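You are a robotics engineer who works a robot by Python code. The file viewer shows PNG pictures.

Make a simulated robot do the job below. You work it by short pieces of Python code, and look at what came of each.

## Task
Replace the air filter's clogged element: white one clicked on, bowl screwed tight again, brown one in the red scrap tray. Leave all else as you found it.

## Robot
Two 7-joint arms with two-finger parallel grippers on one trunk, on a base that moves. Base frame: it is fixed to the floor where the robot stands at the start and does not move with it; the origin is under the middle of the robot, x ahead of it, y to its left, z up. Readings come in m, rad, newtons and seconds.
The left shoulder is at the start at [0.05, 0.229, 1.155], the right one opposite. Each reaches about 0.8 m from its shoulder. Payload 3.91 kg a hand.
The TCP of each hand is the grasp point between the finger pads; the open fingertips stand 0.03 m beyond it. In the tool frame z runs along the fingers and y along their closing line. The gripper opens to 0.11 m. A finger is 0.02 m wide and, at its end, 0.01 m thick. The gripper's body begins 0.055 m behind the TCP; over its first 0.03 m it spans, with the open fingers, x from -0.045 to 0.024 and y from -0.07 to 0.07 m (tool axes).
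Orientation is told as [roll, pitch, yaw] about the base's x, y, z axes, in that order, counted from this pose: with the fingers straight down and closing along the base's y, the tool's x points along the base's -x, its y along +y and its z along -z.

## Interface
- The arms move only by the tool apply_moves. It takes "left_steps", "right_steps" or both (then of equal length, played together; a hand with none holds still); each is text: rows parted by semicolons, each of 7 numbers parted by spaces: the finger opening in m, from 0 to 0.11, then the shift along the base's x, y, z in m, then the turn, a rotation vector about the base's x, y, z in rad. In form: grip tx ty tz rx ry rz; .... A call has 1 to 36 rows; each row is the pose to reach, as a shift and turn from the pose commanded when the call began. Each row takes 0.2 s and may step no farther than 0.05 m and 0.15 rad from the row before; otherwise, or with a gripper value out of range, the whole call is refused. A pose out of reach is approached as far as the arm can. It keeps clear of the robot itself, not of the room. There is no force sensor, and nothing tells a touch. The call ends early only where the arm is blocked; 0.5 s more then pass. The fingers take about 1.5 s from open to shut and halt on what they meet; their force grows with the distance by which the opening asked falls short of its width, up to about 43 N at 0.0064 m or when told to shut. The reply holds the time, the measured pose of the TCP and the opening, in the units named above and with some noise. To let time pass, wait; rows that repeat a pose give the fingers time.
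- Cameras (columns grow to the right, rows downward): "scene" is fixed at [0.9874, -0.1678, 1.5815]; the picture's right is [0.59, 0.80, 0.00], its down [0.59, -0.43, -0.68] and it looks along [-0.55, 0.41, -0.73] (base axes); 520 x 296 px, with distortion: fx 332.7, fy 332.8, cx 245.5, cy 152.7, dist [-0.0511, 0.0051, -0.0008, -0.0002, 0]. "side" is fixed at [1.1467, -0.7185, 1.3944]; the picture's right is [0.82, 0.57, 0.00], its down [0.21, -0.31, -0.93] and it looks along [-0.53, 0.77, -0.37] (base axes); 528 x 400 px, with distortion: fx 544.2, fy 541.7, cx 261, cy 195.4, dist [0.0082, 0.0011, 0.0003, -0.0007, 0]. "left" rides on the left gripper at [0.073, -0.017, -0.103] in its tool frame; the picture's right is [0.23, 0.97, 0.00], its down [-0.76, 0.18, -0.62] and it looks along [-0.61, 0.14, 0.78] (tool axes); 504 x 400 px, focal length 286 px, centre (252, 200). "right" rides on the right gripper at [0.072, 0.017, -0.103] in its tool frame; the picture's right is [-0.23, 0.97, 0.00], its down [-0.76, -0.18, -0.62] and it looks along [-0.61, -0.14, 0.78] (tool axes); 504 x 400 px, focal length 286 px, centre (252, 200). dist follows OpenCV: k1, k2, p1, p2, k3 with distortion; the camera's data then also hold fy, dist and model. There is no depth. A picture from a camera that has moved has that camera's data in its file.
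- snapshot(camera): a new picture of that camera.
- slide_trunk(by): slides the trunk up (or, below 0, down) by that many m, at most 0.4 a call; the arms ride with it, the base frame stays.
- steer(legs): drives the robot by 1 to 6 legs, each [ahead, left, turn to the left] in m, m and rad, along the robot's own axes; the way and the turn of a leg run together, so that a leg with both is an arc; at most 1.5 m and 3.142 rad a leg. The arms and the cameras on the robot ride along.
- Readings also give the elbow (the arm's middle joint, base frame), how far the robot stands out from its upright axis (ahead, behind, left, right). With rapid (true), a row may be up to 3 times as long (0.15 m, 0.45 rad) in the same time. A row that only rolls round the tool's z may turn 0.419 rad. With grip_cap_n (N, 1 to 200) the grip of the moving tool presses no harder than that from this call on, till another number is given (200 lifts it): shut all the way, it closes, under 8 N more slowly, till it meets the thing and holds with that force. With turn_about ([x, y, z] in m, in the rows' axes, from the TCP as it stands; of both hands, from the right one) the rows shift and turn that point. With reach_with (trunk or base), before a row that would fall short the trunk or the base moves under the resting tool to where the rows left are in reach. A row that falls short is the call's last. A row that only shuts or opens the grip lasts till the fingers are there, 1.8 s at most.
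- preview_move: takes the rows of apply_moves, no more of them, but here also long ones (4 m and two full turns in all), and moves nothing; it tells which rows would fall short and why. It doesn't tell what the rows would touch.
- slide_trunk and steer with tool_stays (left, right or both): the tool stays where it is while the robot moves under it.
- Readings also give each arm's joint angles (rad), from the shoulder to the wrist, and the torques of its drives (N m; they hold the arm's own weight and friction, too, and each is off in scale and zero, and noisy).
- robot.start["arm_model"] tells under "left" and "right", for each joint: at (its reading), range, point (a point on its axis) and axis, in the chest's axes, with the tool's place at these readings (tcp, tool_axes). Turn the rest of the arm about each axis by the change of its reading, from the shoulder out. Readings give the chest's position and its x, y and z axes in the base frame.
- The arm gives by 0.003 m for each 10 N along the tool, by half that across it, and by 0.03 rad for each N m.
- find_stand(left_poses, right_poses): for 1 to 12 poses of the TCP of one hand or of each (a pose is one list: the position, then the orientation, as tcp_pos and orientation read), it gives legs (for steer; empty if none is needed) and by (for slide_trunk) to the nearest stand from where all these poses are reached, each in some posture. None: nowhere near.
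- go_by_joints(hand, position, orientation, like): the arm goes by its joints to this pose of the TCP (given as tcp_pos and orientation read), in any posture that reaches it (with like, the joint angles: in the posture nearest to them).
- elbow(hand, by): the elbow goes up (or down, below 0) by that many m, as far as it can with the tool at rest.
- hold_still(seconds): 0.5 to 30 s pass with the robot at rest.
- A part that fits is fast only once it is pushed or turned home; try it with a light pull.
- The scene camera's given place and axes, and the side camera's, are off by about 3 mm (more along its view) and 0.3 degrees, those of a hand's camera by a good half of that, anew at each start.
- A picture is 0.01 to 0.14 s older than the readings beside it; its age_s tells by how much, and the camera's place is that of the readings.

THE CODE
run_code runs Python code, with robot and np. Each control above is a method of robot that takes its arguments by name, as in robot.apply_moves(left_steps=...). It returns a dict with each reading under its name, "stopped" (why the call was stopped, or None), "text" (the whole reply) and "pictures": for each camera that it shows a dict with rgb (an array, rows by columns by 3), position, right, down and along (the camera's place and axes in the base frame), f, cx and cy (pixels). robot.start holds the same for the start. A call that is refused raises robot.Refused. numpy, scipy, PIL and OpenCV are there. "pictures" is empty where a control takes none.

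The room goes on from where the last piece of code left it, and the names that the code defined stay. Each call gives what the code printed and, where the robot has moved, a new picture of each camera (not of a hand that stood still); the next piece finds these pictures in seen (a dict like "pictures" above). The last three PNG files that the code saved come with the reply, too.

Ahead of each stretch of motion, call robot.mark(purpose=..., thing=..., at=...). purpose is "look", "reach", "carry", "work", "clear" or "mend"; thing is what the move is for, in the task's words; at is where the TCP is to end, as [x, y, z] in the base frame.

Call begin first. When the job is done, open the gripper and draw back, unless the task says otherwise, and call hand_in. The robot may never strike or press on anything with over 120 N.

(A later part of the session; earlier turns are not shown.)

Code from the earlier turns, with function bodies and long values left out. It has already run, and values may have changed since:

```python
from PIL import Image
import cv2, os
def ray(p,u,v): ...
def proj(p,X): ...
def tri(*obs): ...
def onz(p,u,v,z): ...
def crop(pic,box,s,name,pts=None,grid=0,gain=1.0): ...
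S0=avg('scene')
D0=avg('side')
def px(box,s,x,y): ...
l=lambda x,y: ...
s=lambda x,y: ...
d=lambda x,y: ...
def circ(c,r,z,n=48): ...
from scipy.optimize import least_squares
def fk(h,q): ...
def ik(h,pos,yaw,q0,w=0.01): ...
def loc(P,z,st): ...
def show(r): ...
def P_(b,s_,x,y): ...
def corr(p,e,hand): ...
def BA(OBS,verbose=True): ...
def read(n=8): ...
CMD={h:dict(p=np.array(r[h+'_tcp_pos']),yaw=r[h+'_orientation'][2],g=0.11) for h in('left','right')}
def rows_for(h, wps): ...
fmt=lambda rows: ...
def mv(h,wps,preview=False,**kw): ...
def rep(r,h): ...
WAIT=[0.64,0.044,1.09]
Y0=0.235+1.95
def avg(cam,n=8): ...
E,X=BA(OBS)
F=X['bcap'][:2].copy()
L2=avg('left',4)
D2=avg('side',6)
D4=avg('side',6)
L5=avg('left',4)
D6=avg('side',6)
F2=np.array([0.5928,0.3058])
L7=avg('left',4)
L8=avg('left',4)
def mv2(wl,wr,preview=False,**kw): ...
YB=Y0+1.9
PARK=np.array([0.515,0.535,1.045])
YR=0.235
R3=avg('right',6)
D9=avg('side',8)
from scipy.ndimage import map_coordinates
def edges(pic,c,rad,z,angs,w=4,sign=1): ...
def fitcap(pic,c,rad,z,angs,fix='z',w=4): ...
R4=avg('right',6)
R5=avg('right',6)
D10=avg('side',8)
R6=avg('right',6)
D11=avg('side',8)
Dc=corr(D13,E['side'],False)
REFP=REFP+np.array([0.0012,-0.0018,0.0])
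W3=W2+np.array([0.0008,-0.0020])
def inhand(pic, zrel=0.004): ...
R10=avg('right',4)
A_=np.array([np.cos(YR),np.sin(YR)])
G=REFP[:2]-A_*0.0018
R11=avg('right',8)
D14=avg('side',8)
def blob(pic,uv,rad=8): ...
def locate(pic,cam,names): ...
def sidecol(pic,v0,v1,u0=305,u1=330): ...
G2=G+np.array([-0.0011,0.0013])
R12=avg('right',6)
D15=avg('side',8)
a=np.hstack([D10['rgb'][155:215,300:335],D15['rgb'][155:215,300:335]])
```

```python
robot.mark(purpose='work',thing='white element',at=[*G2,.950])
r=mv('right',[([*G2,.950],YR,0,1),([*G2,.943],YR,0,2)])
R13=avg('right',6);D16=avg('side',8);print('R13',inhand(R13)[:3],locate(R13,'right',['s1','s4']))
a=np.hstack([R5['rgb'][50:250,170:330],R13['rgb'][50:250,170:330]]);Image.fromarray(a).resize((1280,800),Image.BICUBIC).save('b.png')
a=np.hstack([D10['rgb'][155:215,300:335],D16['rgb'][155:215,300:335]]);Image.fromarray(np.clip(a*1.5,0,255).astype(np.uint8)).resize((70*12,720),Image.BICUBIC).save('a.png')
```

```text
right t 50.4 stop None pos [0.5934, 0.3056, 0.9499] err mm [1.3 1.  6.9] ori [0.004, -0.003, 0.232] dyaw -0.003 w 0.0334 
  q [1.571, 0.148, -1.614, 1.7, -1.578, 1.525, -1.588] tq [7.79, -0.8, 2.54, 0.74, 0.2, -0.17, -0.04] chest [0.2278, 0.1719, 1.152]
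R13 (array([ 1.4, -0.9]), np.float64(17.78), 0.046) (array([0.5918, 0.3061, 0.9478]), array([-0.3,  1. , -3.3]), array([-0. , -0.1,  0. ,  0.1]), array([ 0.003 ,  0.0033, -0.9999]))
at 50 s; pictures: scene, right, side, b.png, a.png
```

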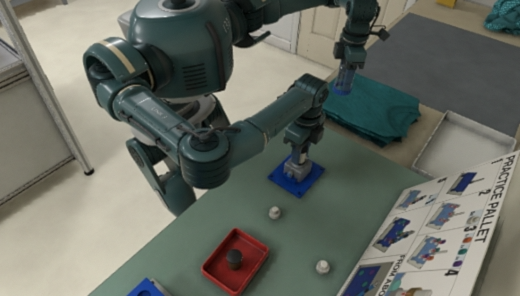

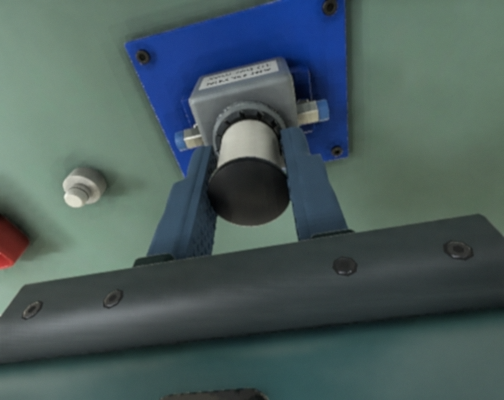

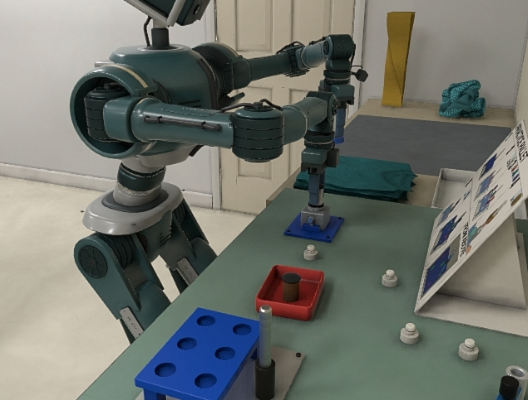

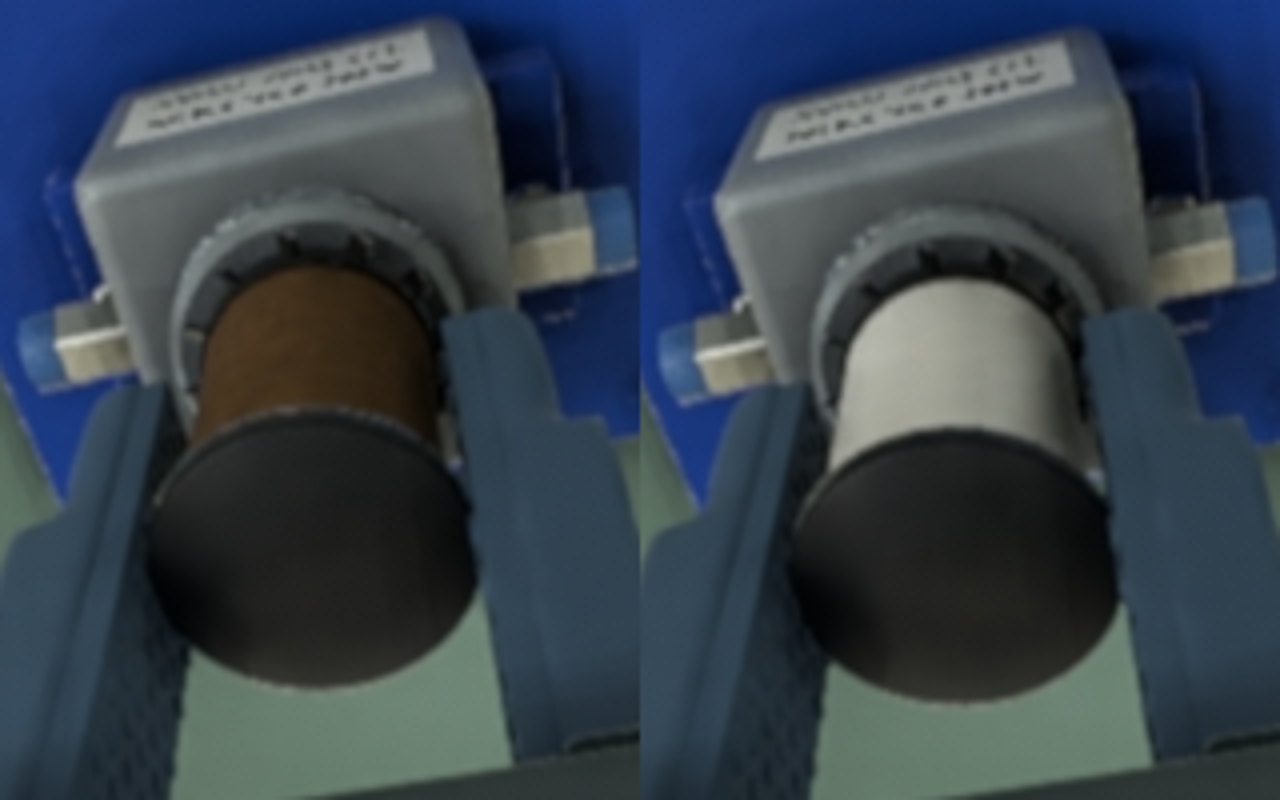

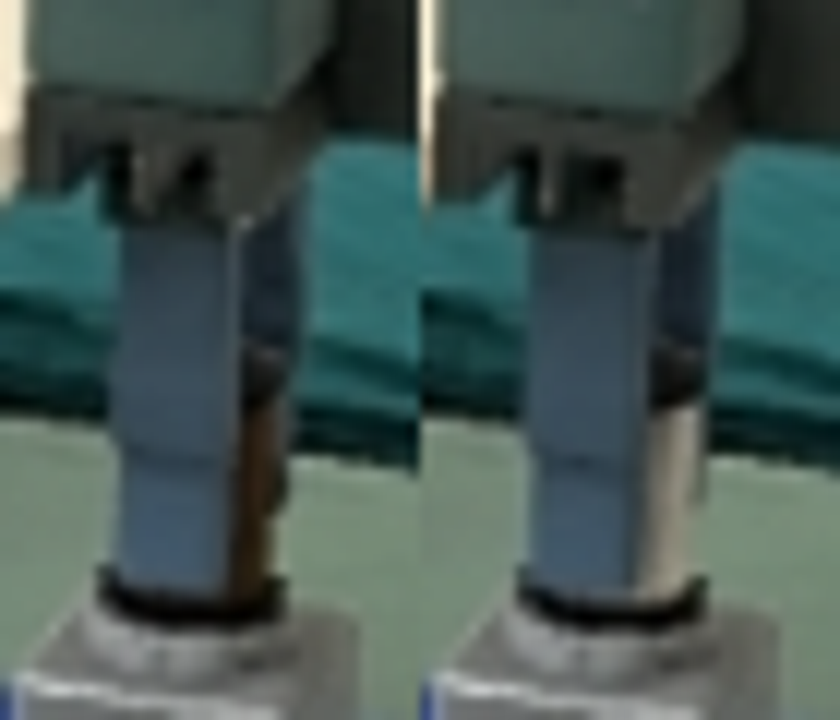

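```python
robot.mark(purpose='work',thing='white element',at=[*G2,.952])
r=mv('right',[([*G2,.9519],YR,0,2)])
R14=avg('right',6);D17=avg('side',8);print('R14',inhand(R14)[:3],locate(R14,'right',['s1','s4']))
def shift(a,b,box):
    g=lambda p:cv2.cvtColor(p['rgb'],cv2.COLOR_RGB2GRAY).astype(np.float32)
    m=np.zeros(a['rgb'].shape[:2],np.uint8);m[box[1]:box[3],box[0]:box[2]]=1
    A=g(a)[box[1]:box[3],box[0]:box[2]];Wm=np.array([[1,0,box[0]],[0,1,box[1]]],np.float32)
    cc,Wm=cv2.findTransformECC(A,g(b),Wm,cv2.MOTION_TRANSLATION,(3,200,1e-6),None,3)
    return (Wm[:,2]-box[:2]).round(2),round(cc,3)
for n,p in(('R12 (8mm up)',R12),('R14',R14)): print(n,'head/ring',shift(R13,p,(222,98,275,116)),'label',shift(R13,p,(200,58,280,92)))
for n,p in(('D15',D15),('D17',D17)): print(n,'gripper in side view',shift(D16,p,(298,158,330,180)))
a=np.hstack([R13['rgb'][50:250,170:330],R14['rgb'][50:250,170:330]]);Image.fromarray(a).resize((1280,800),Image.BICUBIC).save('b.png')
a=np.hstack([D16['rgb'][155:215,300:335],D17['rgb'][155:215,300:335]]);Image.fromarray(np.clip(a*1.5,0,255).astype(np.uint8)).resize((70*12,720),Image.BICUBIC).save('a.png')
```

```text
right t 51.1 stop None pos [0.5934, 0.3056, 0.9499] err mm [ 1.3  1.  -2. ] ori [0.004, -0.002, 0.232] dyaw -0.003 w 0.0334 
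  q [1.574, 0.15, -1.613, 1.703, -1.576, 1.525, -1.585] tq [15.12, 0.97, 8.76, 1.29, 0.53, 0.63, 0.08] chest [0.2291, 0.1733, 1.1519]
R14 (array([ 1.5, -0.9]), np.float64(17.76), 0.029) (array([0.5918, 0.3062, 0.9478]), array([-0.3,  1. , -3.3]), array([-0. , -0.1,  0. ,  0.1]), array([ 0.0021,  0.0029, -0.9999]))
R12 (8mm up) head/ring (array([ 0.38, -4.83]), 0.975) label (array([ 0.43, -3.01]), 0.985)
R14 head/ring (array([-0.02, -0.08]), 0.998) label (array([ 0.04, -0.01]), 1.0)
D15 gripper in side view (array([ 0.15, -3.32]), 0.972)
D17 gripper in side view (array([ 0.08, -0.07]), 0.998)
at 51 s; pictures: scene, side, b.png, a.png
```

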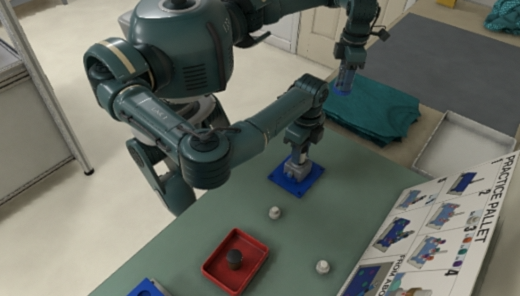

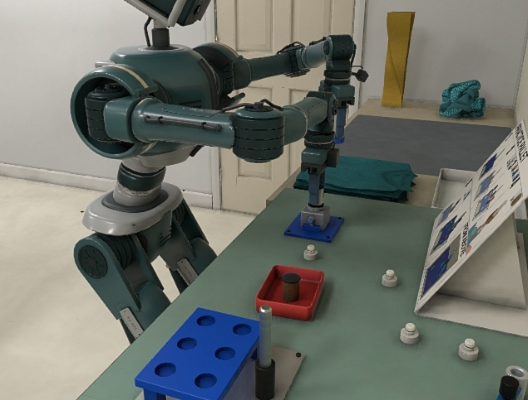

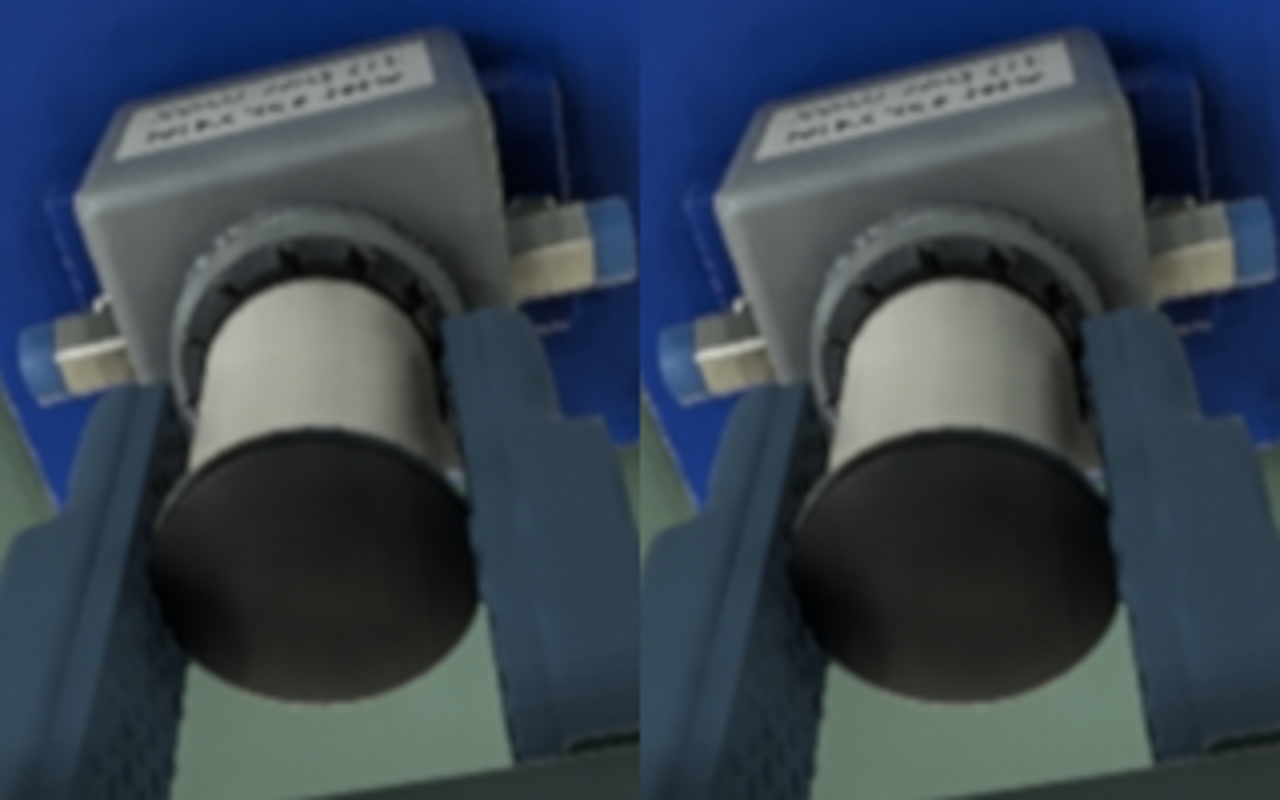

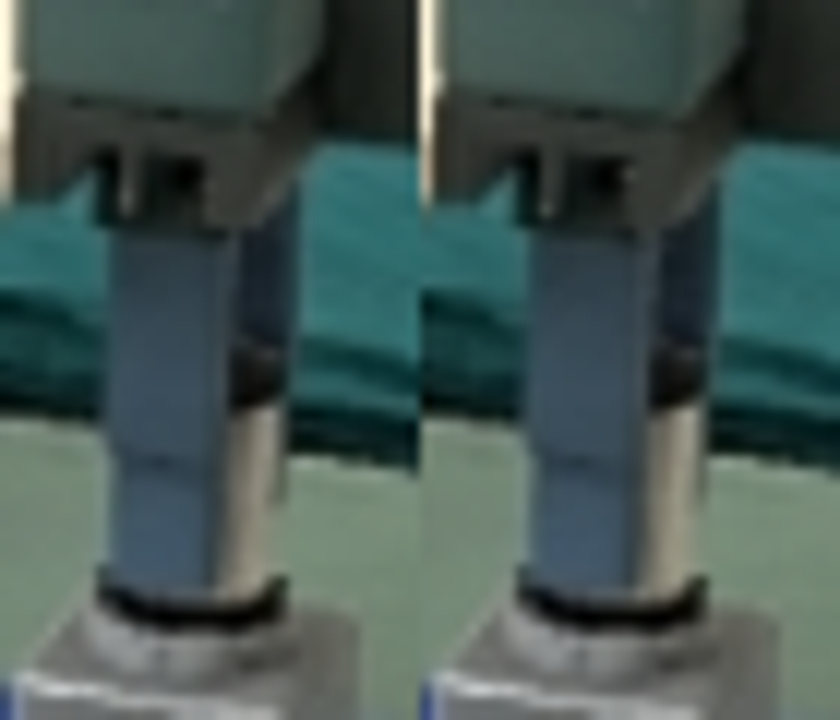

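```python
robot.mark(purpose='clear',thing='white element',at=[*G2,1.015])
r=mv('right',[([*G2,.950],YR,0.033,1),([*G2,.950],YR,0.056,1),([*G2,.985],YR,.06,1),([*G2,1.015],YR,.065,1)])
robot.mark(purpose='carry',thing='air filter bowl',at=[*F2,1.022])
wr=[([G2[0]+.006,G2[1]-.03,1.04],YR,.07,1),(WAIT,YR,.11,6),(WAIT,YR,.11,1)]
wl=[(PARK,YB,0,1),([PARK[0]+.008,PARK[1]-.022,1.044],YB,0,1),([F2[0]-.006,F2[1]+.018,1.033],YB,0,5),([*F2,1.022],YB,0,1)]
r=mv2(wl,wr)
L9=avg('left',6);D18=avg('side',8)
print('L9',locate(L9,'left',['s3','s4']))
print([proj(corr(L9,E['left'],True),X[n]).round() for n in('s1','s2','s3','s4')])
a=np.hstack([L8['rgb'][0:250,120:380],L9['rgb'][0:250,120:380]]);Image.fromarray(a).resize((1560,750),Image.BICUBIC).save('b.png')
crop(D18,(280,130,350,245),9,'a.png',grid=10,gain=1.4)
```

```text
right t 52.9 stop None pos [0.5921, 0.3043, 1.0148] err mm [-0.  -0.3 -0.2] ori [0.004, -0.002, 0.232] dyaw -0.003 w 0.0648 
  q [1.674, 0.154, -1.515, 1.698, -1.464, 1.625, -1.588] tq [12.68, 0.06, 6.82, -0.27, 0.0, 0.03, 0.02] chest [0.2287, 0.1729, 1.1522]
left t 55.0 stop None pos [0.5922, 0.3049, 1.024] err mm [-0.6 -0.9  2. ] ori [0.0, -0.001, -2.2] dyaw -0.002 w 0.0478 
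  q [1.606, 0.421, -1.417, 1.902, 1.658, -1.719, -0.946] tq [12.29, 0.92, 6.6, -0.55, -0.06, 0.1, -0.01] chest [0.2279, 0.1723, 1.1544]
right t 55.0 stop None pos [0.6409, 0.0432, 1.0909] err mm [ 0.9 -0.8  0.9] ori [0.007, 0.0, 0.234] dyaw -0.001 w 0.1101 
  q [1.754, 0.986, -1.347, 2.077, -1.288, 1.841, -1.998] tq [10.44, -0.18, 5.66, -0.84, 0.05, 0.14, -0.02] chest [0.2279, 0.1723, 1.1544]
numpy/_core/fromnumeric.py:3860: RuntimeWarning: Mean of empty slice.
  return _methods._mean(a, axis=axis, dtype=dtype,
numpy/_core/_methods.py:144: RuntimeWarning: invalid value encountered in scalar divide
  ret = ret.dtype.type(ret / rcount)
Traceback (most recent call last):
  File "code34", line 9, in <module>
    print('L9',locate(L9,'left',['s3','s4']))
               ~~~~~~^^^^^^^^^^^^^^^^^^^^^^^
  File "code30", line 14, in locate
    s_=least_squares(f,np.zeros(3),x_scale=.001)
ValueError: Residuals are not finite in the initial point.
at 55 s; pictures: scene, right, left, side
```

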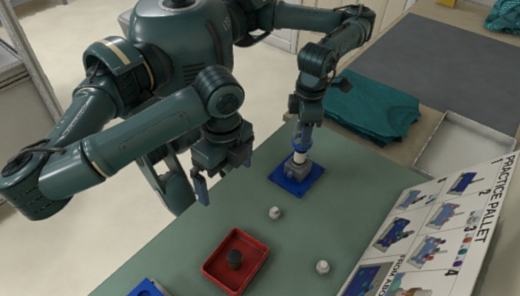

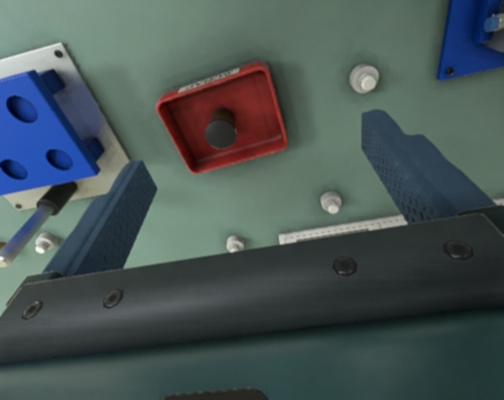

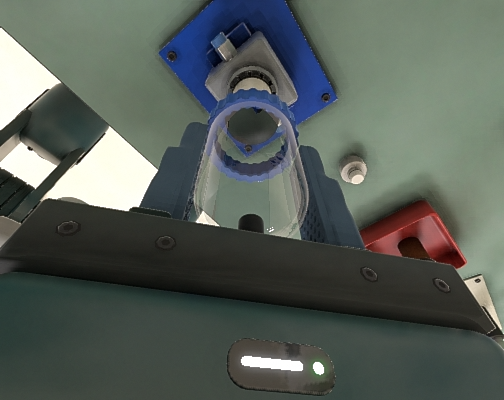

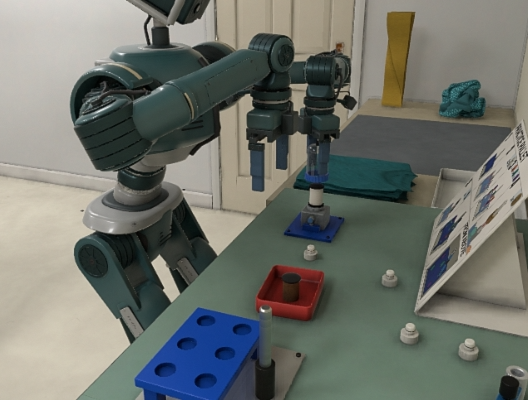

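```python
print([proj(corr(L9,E['left'],True),X[n]).round() for n in('s1','s2','s3','s4')])
for n,p in(('L8',L8),('L9',L9)):print(n,locate(p,'left',['s4','s2']))
for n,p in(('L2',L2),('L5',L5),('L7',L7)):print(n,locate(p,'left',['s1','s3']))
print('bowl in hand',shift(L8,L9,(232,208,272,230)))
a=np.hstack([L8['rgb'][0:250,120:380],L9['rgb'][0:250,120:380]]);Image.fromarray(a).resize((1560,750),Image.BICUBIC).save('b.png')
crop(D18,(280,130,350,245),9,'a.png',grid=10,gain=1.4)
print('white vs brown cap, side view',shift(D9,D18,(306,181,326,188)))
```

```text
[array([[248., 147.]]), array([[326.,  95.]]), array([[258., -26.]]), array([[171.,  53.]])]
L8 (array([0.5923, 0.3063, 0.9603]), array([0.7, 0.3, 2.1]), array([ 0. , -0.2, -0.1,  0.2]), array([-0.0019, -0.0012, -0.9999]))
L9 (array([0.5913, 0.3057, 1.0257]), array([1.3, 1.8, 1. ]), array([-0. ,  0.1,  0. , -0.1]), array([-6.000e-04, -1.600e-03, -9.999e-01]))
L2 (array([0.5918, 0.3056, 0.951 ]), array([-0.2,  0.7, -0.2]), array([ 0. ,  0.1, -0. , -0.1]), array([ 4.700e-03,  4.000e-04, -9.999e-01]))
L5 (array([0.5914, 0.3061, 0.9542]), array([-0.7,  0.2,  0.2]), array([ 0.,  0., -0., -0.]), array([ 4.e-04,  3.e-04, -1.e+00]))
L7 (array([0.5915, 0.3059, 0.9563]), array([-0.1, -1. , -0.8]), array([-0., -0.,  0.,  0.]), array([ 2.5e-03,  9.0e-04, -1.0e+00]))
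bowl in hand (array([0.2 , 0.12]), 0.987)
white vs brown cap, side view (array([-0.79, -0.27]), 0.835)
at 55 s; pictures: b.png, a.png
```

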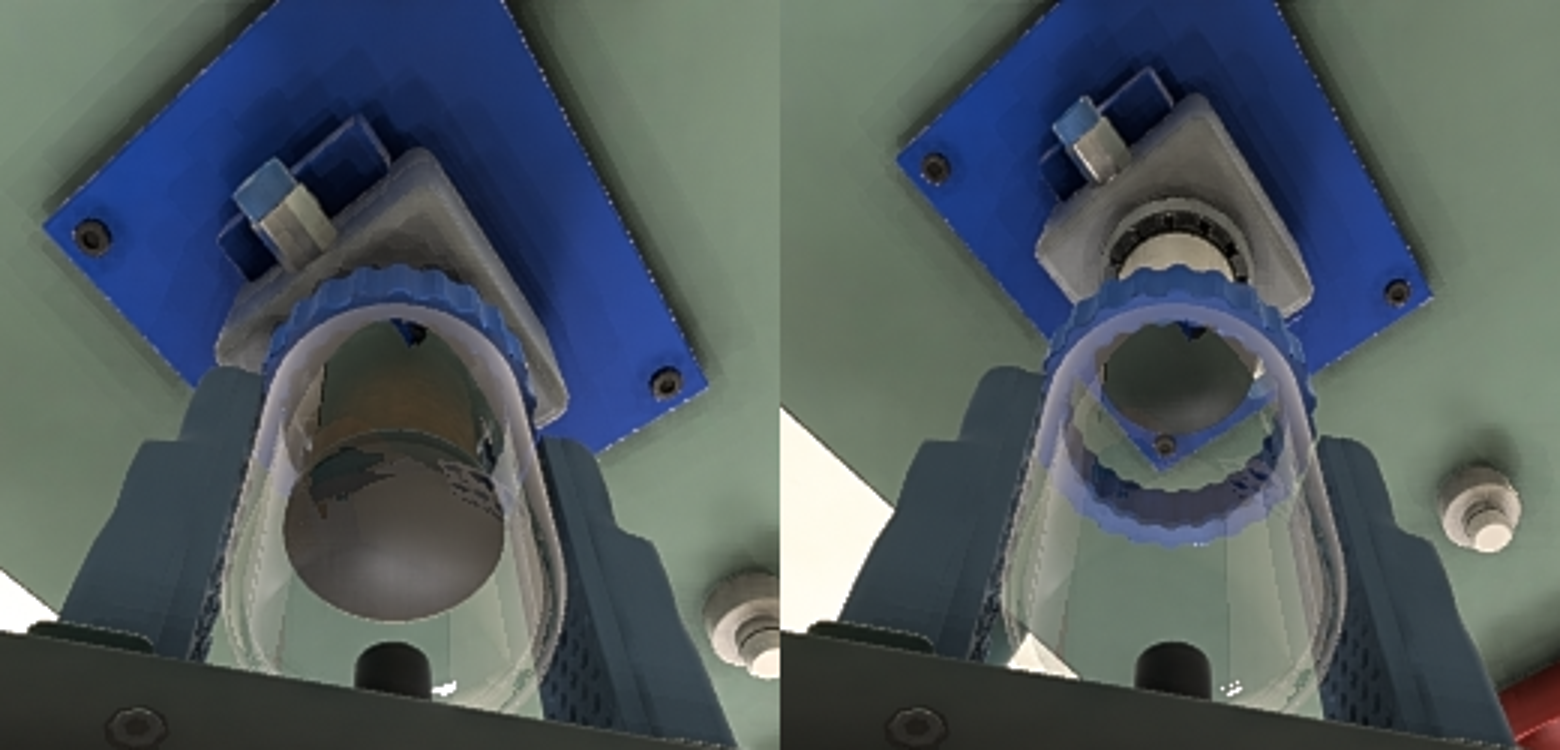

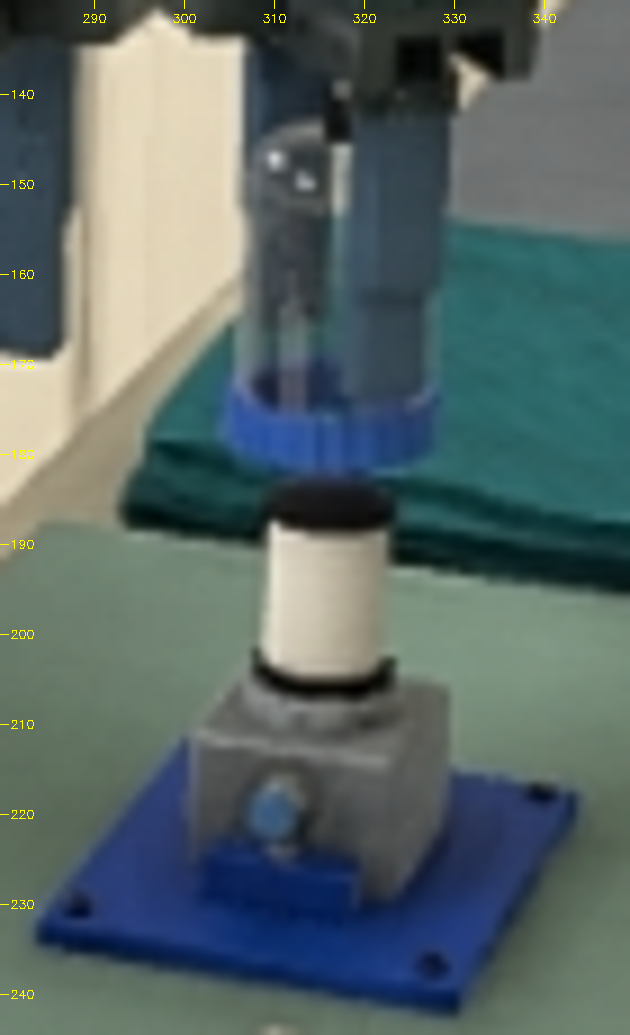

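```python
CMD['left']['p']=CMD['left']['p']+np.array([-0.0007,-0.0006,0.002])
robot.mark(purpose='carry',thing='air filter bowl',at=[*F2,.955])
r=mv('left',[([*F2,1.0],YB,0,1),([*F2,.97],YB,0,2),([*F2,.96],YB,0,1),([*F2,.953],YB,0,1)])
L10=avg('left',4);D19=avg('side',6);lo=locate(L10,'left',['s4','s2']);print('L10',lo)
if lo[0][2]<0.959:
    YE=Y0-0.08
    robot.mark(purpose='work',thing='air filter bowl',at=[*F2,.954])
    r=mv('left',[([*F2,.9524],YE,0,6)])
    L11=avg('left',4);D20=avg('side',6);print('L11',locate(L11,'left',['s1','s3']))
    a=np.hstack([D2['rgb'][160:220,295:340],D6['rgb'][160:220,295:340],D19['rgb'][160:220,295:340],D20['rgb'][160:220,295:340]]);Image.fromarray(np.clip(a*1.5,0,255).astype(np.uint8)).resize((180*9,540),Image.BICUBIC).save('a.png')
```

```text
left t 56.3 stop None pos [0.5918, 0.3048, 0.9552] err mm [-1.  -1.   2.2] ori [-0.001, -0.003, -2.204] dyaw -0.006 w 0.0478 
  q [1.48, 0.433, -1.506, 1.915, 1.508, -1.623, -0.962] tq [10.09, 0.66, 4.4, -0.82, -0.41, 0.44, -0.09] chest [0.228, 0.1723, 1.1564]
L10 (array([0.592 , 0.3057, 0.9571]), array([1.6, 1.9, 1.2]), array([-0. ,  0.2,  0.1, -0.2]), array([-0.0016, -0.0011, -0.9999]))
left t 58.0 stop None pos [0.5921, 0.3059, 0.955] err mm [-0.7  0.1  2.6] ori [0.0, -0.004, 2.109] dyaw 0.004 w 0.0478 
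  q [1.534, 0.433, -1.559, 1.916, 1.539, -1.583, -2.929] tq [9.34, 0.59, 3.35, -1.0, -0.49, -0.01, -0.09] chest [0.2285, 0.1715, 1.1531]
L11 (array([0.5918, 0.3059, 0.9562]), array([ 0.6,  0.2, -0.5]), array([-0.2, -0.6,  0.2,  0.7]), array([-0.0015,  0.0023, -0.9999]))
at 58 s; pictures: scene, left, side, a.png
```

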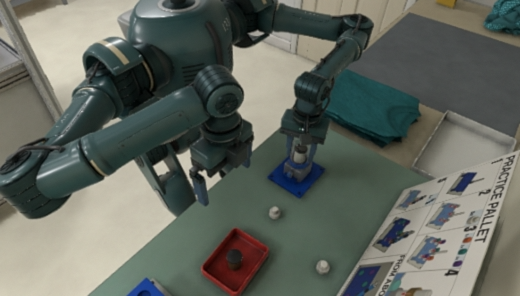

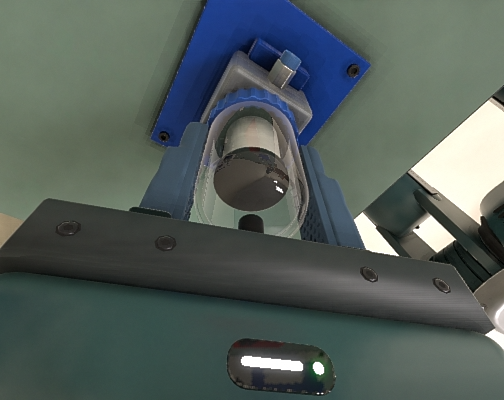

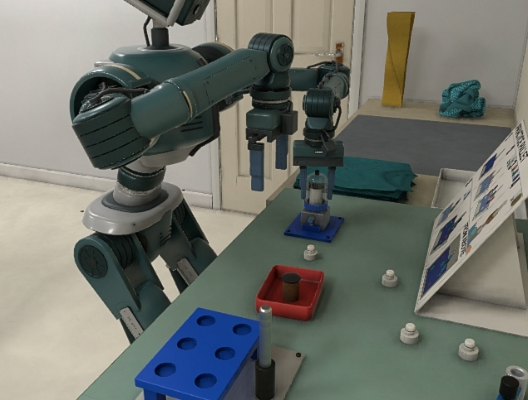

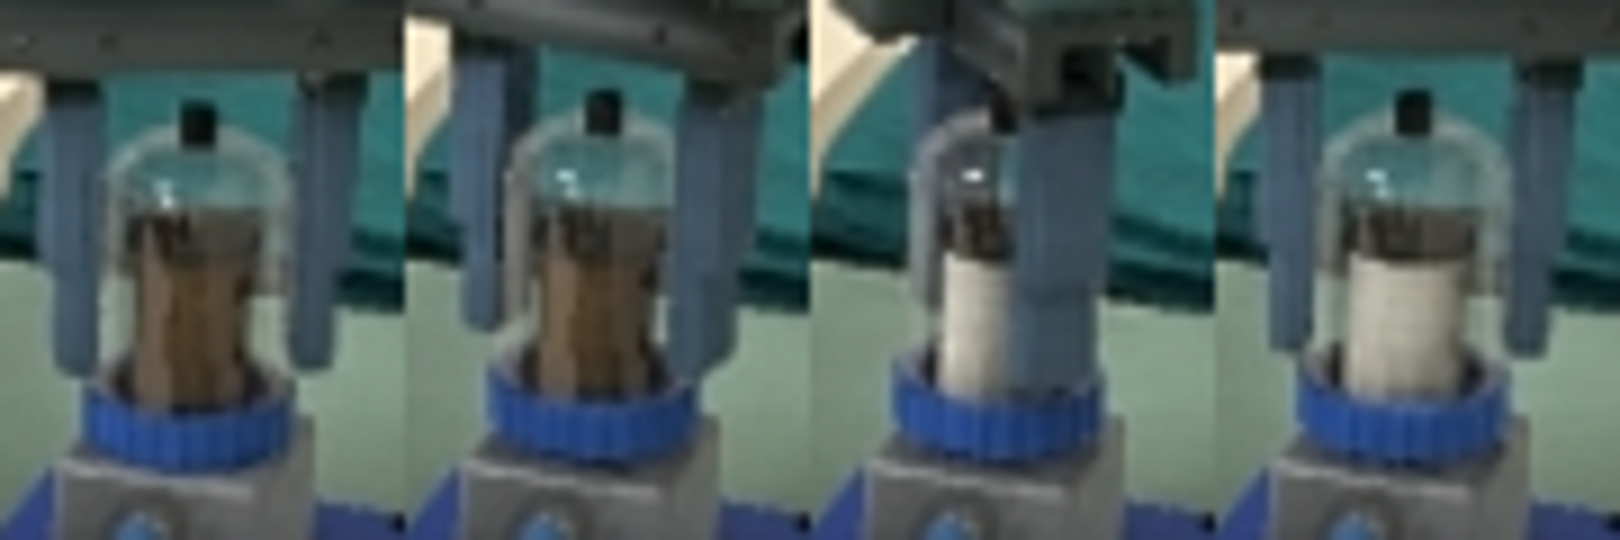

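```python
YS=Y0+5.76;z3=0.9543
robot.mark(purpose='work',thing='air filter bowl',at=[*F2,.9525])
r=mv('left',[([*F2,z3],YE,0.048,1),([*F2,z3],YE,0.062,1),([*F2,z3],YS,0.062,14),([*F2,z3],YS,0.0,1),([*F2,z3-.001],YS-.3,0.0,1),([*F2,z3-.003],YE,0.0,14)])
L12=avg('left',4);D21=avg('side',8);print('L12',locate(L12,'left',['s1','s3']))
nb=(311,166,322,178)
for n,p in(('D2',D2),('D4',D4),('D6',D6),('D20',D20),('D21',D21)):print(n,'collar',shift(D0,p,(302,205,329,214)))
a=np.hstack([D2['rgb'][160:220,295:340],D4['rgb'][160:220,295:340],D20['rgb'][160:220,295:340],D21['rgb'][160:220,295:340]]);Image.fromarray(np.clip(a*1.5,0,255).astype(np.uint8)).resize((180*9,540),Image.BICUBIC).save('a.png')
```

```text
left t 65.5 stop None pos [0.593, 0.3074, 0.9517] err mm [0.2 1.6 0.4] ori [0.002, 0.0, 2.107] dyaw 0.002 w 0.0481 
  q [1.501, 0.438, -1.545, 1.918, 1.511, -1.587, -2.934] tq [12.08, 1.52, 4.84, -1.38, -0.67, -0.25, -0.07] chest [0.2286, 0.1729, 1.1573]
L12 (array([0.5916, 0.306 , 0.9524]), array([0.6, 0.4, 0.6]), array([-0.2, -0.5,  0.2,  0.6]), array([-0.0019, -0.0015, -0.9999]))
D2 collar (array([-0.31, -0.07]), 0.959)
D4 collar (array([-0.14,  0.1 ]), 0.934)
D6 collar (array([-0.22,  0.26]), 0.908)
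D20 collar (array([-0.27,  0.49]), 0.875)
D21 collar (array([-0.16,  0.36]), 0.911)
at 66 s; pictures: scene, left, side, a.png
```

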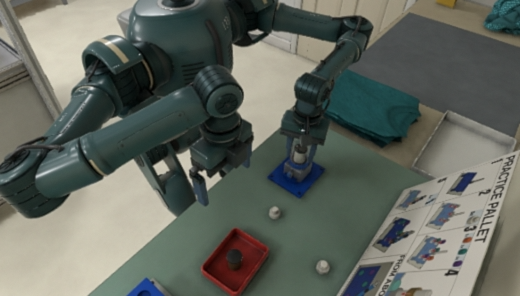

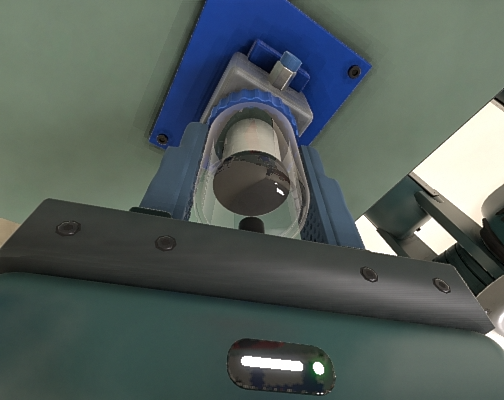

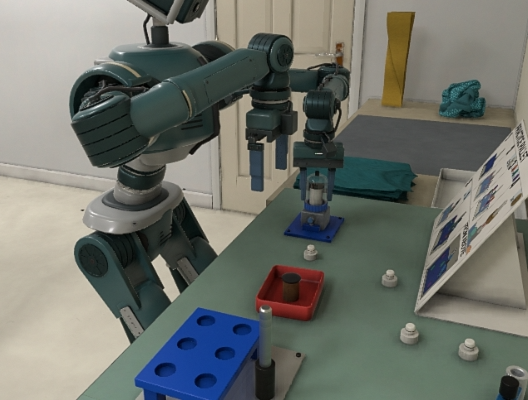

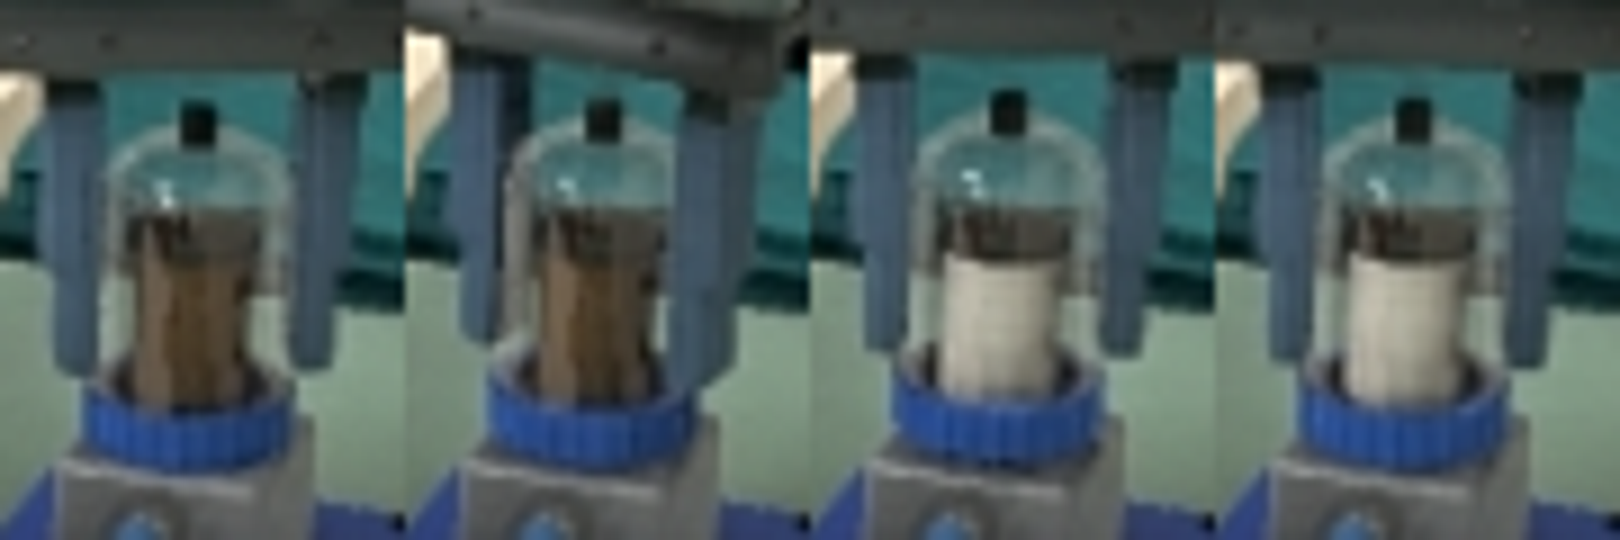

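```python
z4=0.9522
robot.mark(purpose='work',thing='air filter bowl',at=[*F2,.9505])
r=mv('left',[([*F2,z4],YE,0.048,1),([*F2,z4],YE,0.062,1),([*F2,z4],YS,0.062,14),([*F2,z4],YS,0.0,1),([*F2,z4-.0005],YS-.3,0.0,1),([*F2,z4-.002],YS-4.5,0.0,11)])
L13=avg('left',4);ang=4.5;hist=[(ang,r['left_joint torques'][6],L13)]
while abs(r['left_joint torques'][6])<0.3 and ang<5.8:
    ang=min(ang+0.3,5.84)
    r=mv('left',[([*F2,z4-.002],YS-ang,0.0,1)]);hist.append((ang,r['left_joint torques'][6],avg('left',3)))
print([(round(a,2),t) for a,t,_ in hist])
D22=avg('side',8)
a=np.vstack([h[2]['rgb'][82:125,200:305] for h in hist]);Image.fromarray(np.clip(a*1.4,0,255).astype(np.uint8)).resize((105*6,a.shape[0]*6),Image.BICUBIC).save('b.png')
a=np.hstack([D2['rgb'][160:220,295:340],D21['rgb'][160:220,295:340],D22['rgb'][160:220,295:340]]);Image.fromarray(np.clip(a*1.5,0,255).astype(np.uint8)).resize((135*10,600),Image.BICUBIC).save('a.png')
```

```text
left t 72.6 stop None pos [0.5933, 0.306, 0.9491] err mm [ 0.5  0.2 -1.1] ori [0.002, -0.003, -2.838] dyaw 0.0 w 0.0476 
  q [1.501, 0.438, -1.545, 1.92, 1.513, -1.587, -1.59] tq [11.78, 1.29, 5.24, -1.06, -0.43, -0.21, -0.24] chest [0.2294, 0.1721, 1.1543]
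left t 73.3 stop None pos [0.5933, 0.3061, 0.949] err mm [ 0.5  0.3 -1.2] ori [0.002, -0.001, -3.124] dyaw 0.014 w 0.0476 
  q [1.501, 0.436, -1.545, 1.918, 1.513, -1.587, -1.88] tq [11.96, 1.12, 5.78, -0.73, -0.87, 0.23, -0.52] chest [0.2291, 0.1722, 1.1544]
[(4.5, -0.24), (4.8, -0.52)]
at 73 s; pictures: scene, left, side, b.png, a.png
```

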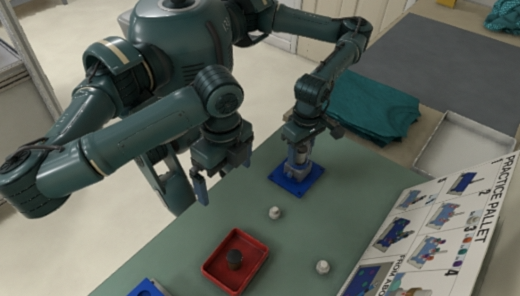

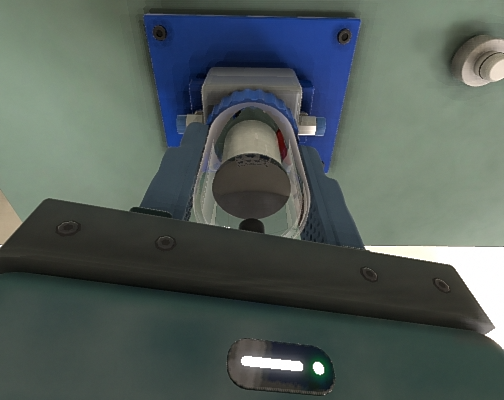

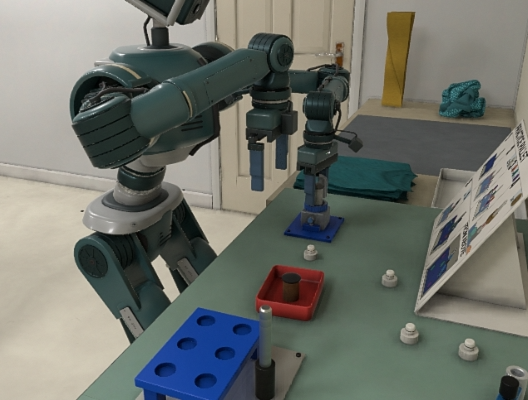

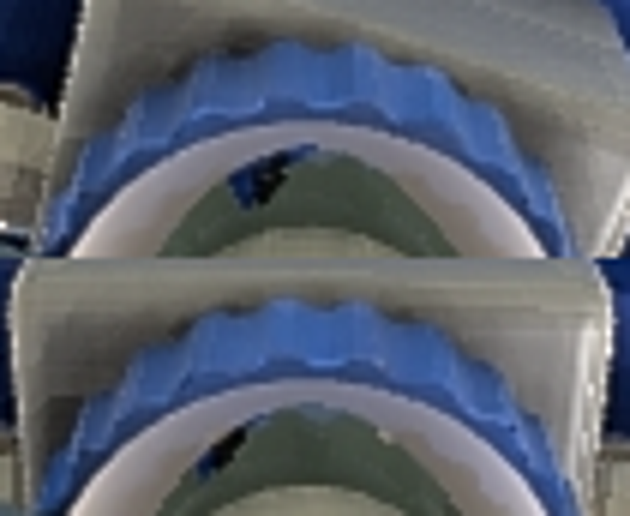

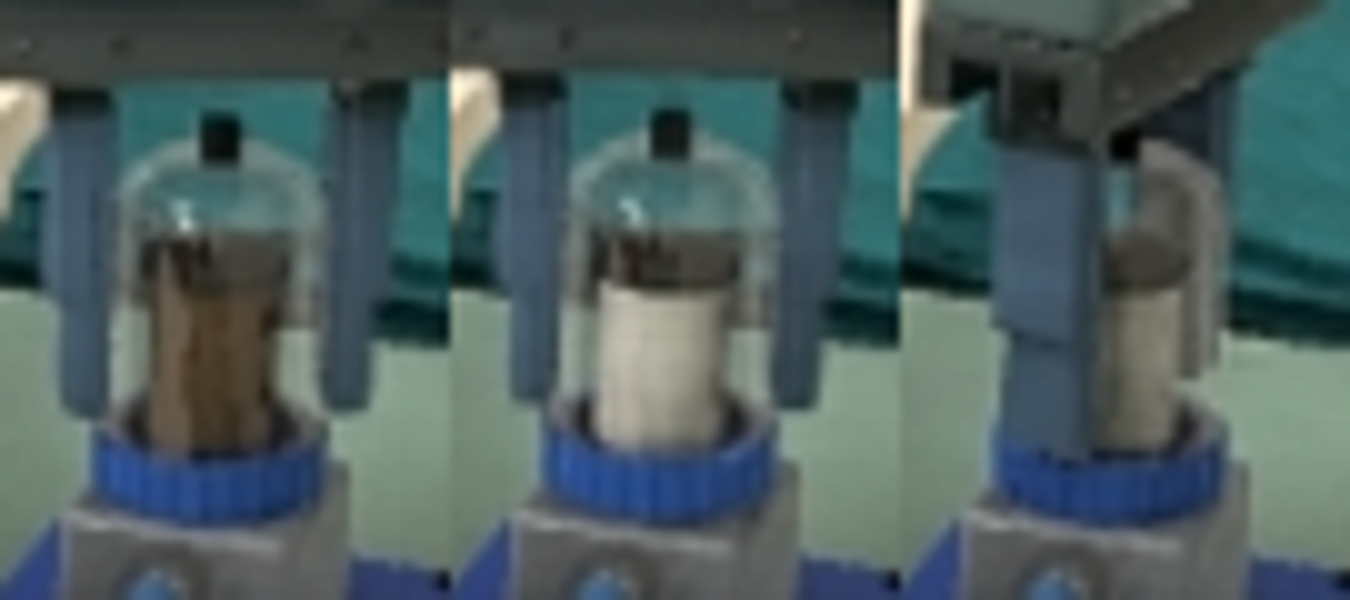

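```python
robot.mark(purpose='work',thing='air filter bowl',at=[*F2,.950])
while abs(r['left_joint torques'][6])<1.1 and ang<5.4:
    ang=ang+0.15
    r=mv('left',[([*F2,z4-.002],YS-ang,0.0,1)]);p=avg('left',3);hist.append((ang,r['left_joint torques'][6],p))
    sh=shift(hist[0][2],p,(228,92,276,101));print('rib shift',sh)
    if abs(sh[0][0])>1.5: break
print([(round(a,2),t) for a,t,_ in hist])
a=np.vstack([h[2]['rgb'][82:115,200:305] for h in hist]);Image.fromarray(np.clip(a*1.4,0,255).astype(np.uint8)).resize((105*6,a.shape[0]*6),Image.BICUBIC).save('b.png')
```

```text
left t 73.9 stop None pos [0.595, 0.3065, 0.9478] err mm [ 2.2  0.7 -2.4] ori [0.0, -0.005, 3.041] dyaw 0.046 w 0.0478 
  q [1.501, 0.433, -1.545, 1.909, 1.515, -1.59, -2.004] tq [11.68, -0.13, 4.88, 0.92, -0.06, -0.75, -1.43] chest [0.2298, 0.1718, 1.1543]
Traceback (most recent call last):
  File "code39", line 6, in <module>
    sh=shift(hist[0][2],p,(228,92,276,101));print('rib shift',sh)
  File "code33", line 9, in shift
    cc,Wm=cv2.findTransformECC(A,g(b),Wm,cv2.MOTION_TRANSLATION,(3,200,1e-6),None,3)
          ~~~~~~~~~~~~~~~~~~~~^^^^^^^^^^^^^^^^^^^^^^^^^^^^^^^^^^^^^^^^^^^^^^^^^^^^^^
cv2.error: OpenCV(4.12.0) /io/opencv/modules/video/src/ecc.cpp:589: error: (-7:Iterations do not converge) The algorithm stopped before its convergence. The correlation is going to be minimized. Images may be uncorrelated or non-overlapped in function 'findTransformECC'
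at 74 s; pictures: scene, left, side
```

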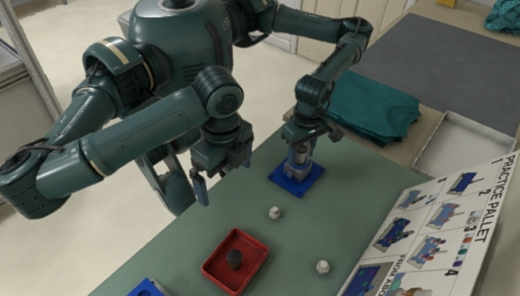

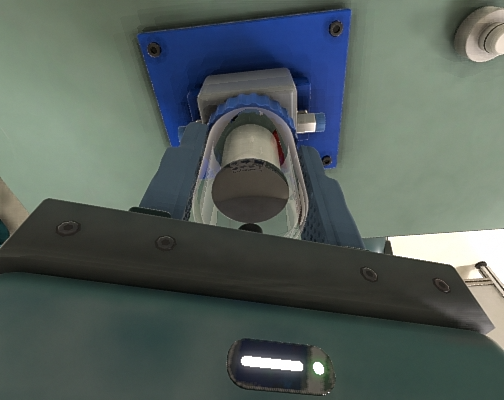

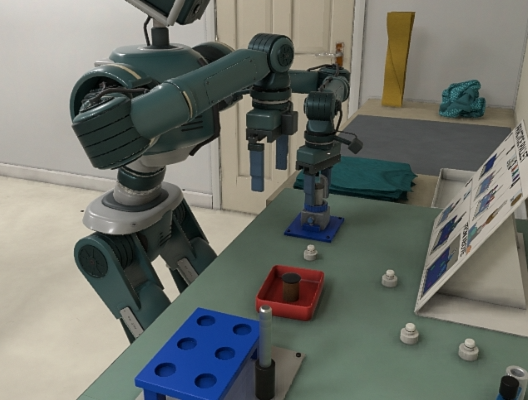

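```python
a=np.vstack([h[2]['rgb'][62:135,185:325] for h in hist]);Image.fromarray(np.clip(a*1.4,0,255).astype(np.uint8)).resize((140*6,a.shape[0]*6),Image.BICUBIC).save('b.png')
# rib phase in the world: unwrap the collar's side at z=0.908
def ribs(pic,names):
    q=corr(pic,E['left'],True);lo=locate(pic,'left',names);q['position']=q['position']+lo[1]/1000
    a0=np.arctan2(q['position'][1]-F[1],q['position'][0]-F[0]);t=a0+np.linspace(-.7,.7,281)
    g=pic['rgb'][...,2].astype(float);v=0
    for z in(.904,.907,.910):
        uv=proj(q,np.stack([F[0]+.0268*np.cos(t),F[1]+.0268*np.sin(t),np.full_like(t,z)],1));v=v+map_coordinates(g,[uv[:,1],uv[:,0]],order=1)
    v=v-np.polyval(np.polyfit(t-a0,v,3),t-a0);c=np.sum(v*np.hanning(len(t))*np.exp(-24j*t))
    return round(float(-np.angle(c)/24%(2*np.pi/24)),3),round(abs(c)),lo[0]
for a_,t_,p in hist:print(round(a_,2),t_,ribs(p,['s1','s4']))
```

```text
4.5 -0.24 (0.193, 765, array([0.5888, 0.307 , 0.9446]))
code30:8: RuntimeWarning: invalid value encountered in scalar divide
  u,v=(w*xx).sum()/w.sum(),(w*yy).sum()/w.sum()
Traceback (most recent call last):
  File "code40", line 12, in <module>
    for a_,t_,p in hist:print(round(a_,2),t_,ribs(p,['s1','s4']))
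                                             ~~~~^^^^^^^^^^^^^^^
  File "code40", line 5, in ribs
    q=corr(pic,E['left'],True);lo=locate(pic,'left',names);q['position']=q['position']+lo[1]/1000
                                  ~~~~~~^^^^^^^^^^^^^^^^^^
  File "code30", line 14, in locate
    s_=least_squares(f,np.zeros(3),x_scale=.001)
ValueError: Residuals are not finite in the initial point.
at 74 s; pictures: b.png
```

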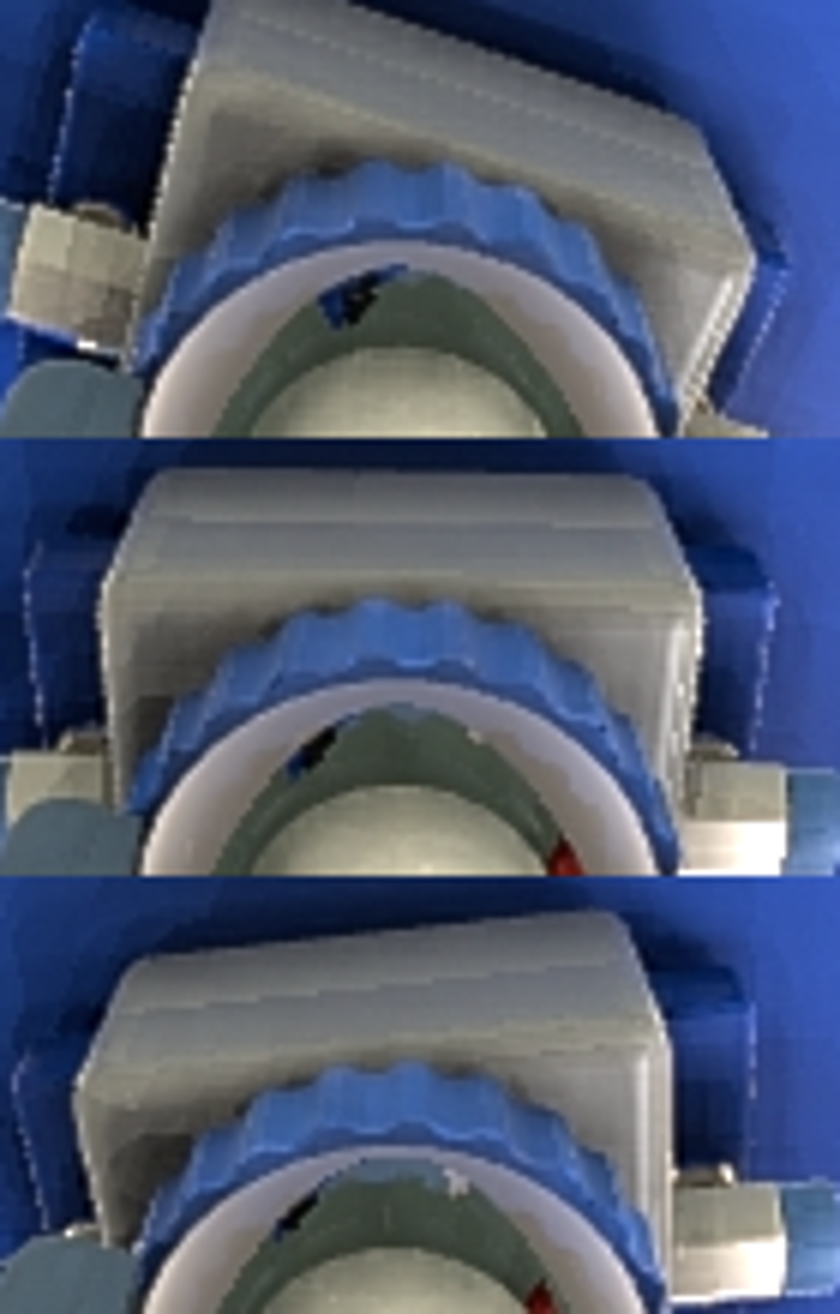

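```python
YF=YS-ang;END=[0.52,0.47,1.09]
robot.mark(purpose='clear',thing='air filter bowl',at=END)
r=mv('left',[([*F2,z4-.002],YF,0.068,1),([*F2,.98],YF,0.078,1),([*F2,1.025],YF,0.09,1),([F2[0]-.006,F2[1]+.015,1.06],YF,0.1,1),(END,YF,0.11,4)])
D23=avg('side',10);S23=avg('scene',10)
a=np.hstack([D0['rgb'][165:245,280:350],D23['rgb'][165:245,280:350]]);Image.fromarray(np.clip(a*1.4,0,255).astype(np.uint8)).resize((140*11,880),Image.BICUBIC).save('a.png')
print('nipple shift px',shift(D0,D23,(311,168,322,178)),'collar',shift(D0,D23,(302,206,329,214)),'plate',shift(D0,D23,(283,222,335,243)))
a=np.hstack([D0['rgb'][140:400,120:528],D23['rgb'][140:400,120:528]]);Image.fromarray(a).resize((816*2,520),Image.BICUBIC).save('b.png')
a=np.hstack([S0['rgb'][60:296,120:520],S23['rgb'][60:296,120:520]]);Image.fromarray(a).resize((1600,472),Image.BICUBIC).save('c.png')
```

```text
left t 76.2 stop None pos [0.5175, 0.4694, 1.0882] err mm [-2.5 -0.6 -1.8] ori [0.002, 0.0, 2.995] dyaw 0.0 w 0.1075 
  q [1.705, 1.004, -1.269, 2.152, 1.871, -1.871, -2.32] tq [9.82, -0.4, 5.32, -1.65, 0.07, -0.05, 0.02] chest [0.228, 0.1735, 1.1537]
nipple shift px (array([-0.05, -0.04]), 0.988) collar (array([-0.38, -0.  ]), 0.927) plate (array([0.03, 0.05]), 0.983)
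at 76 s; pictures: scene, left, side, a.png, b.png, c.png
```

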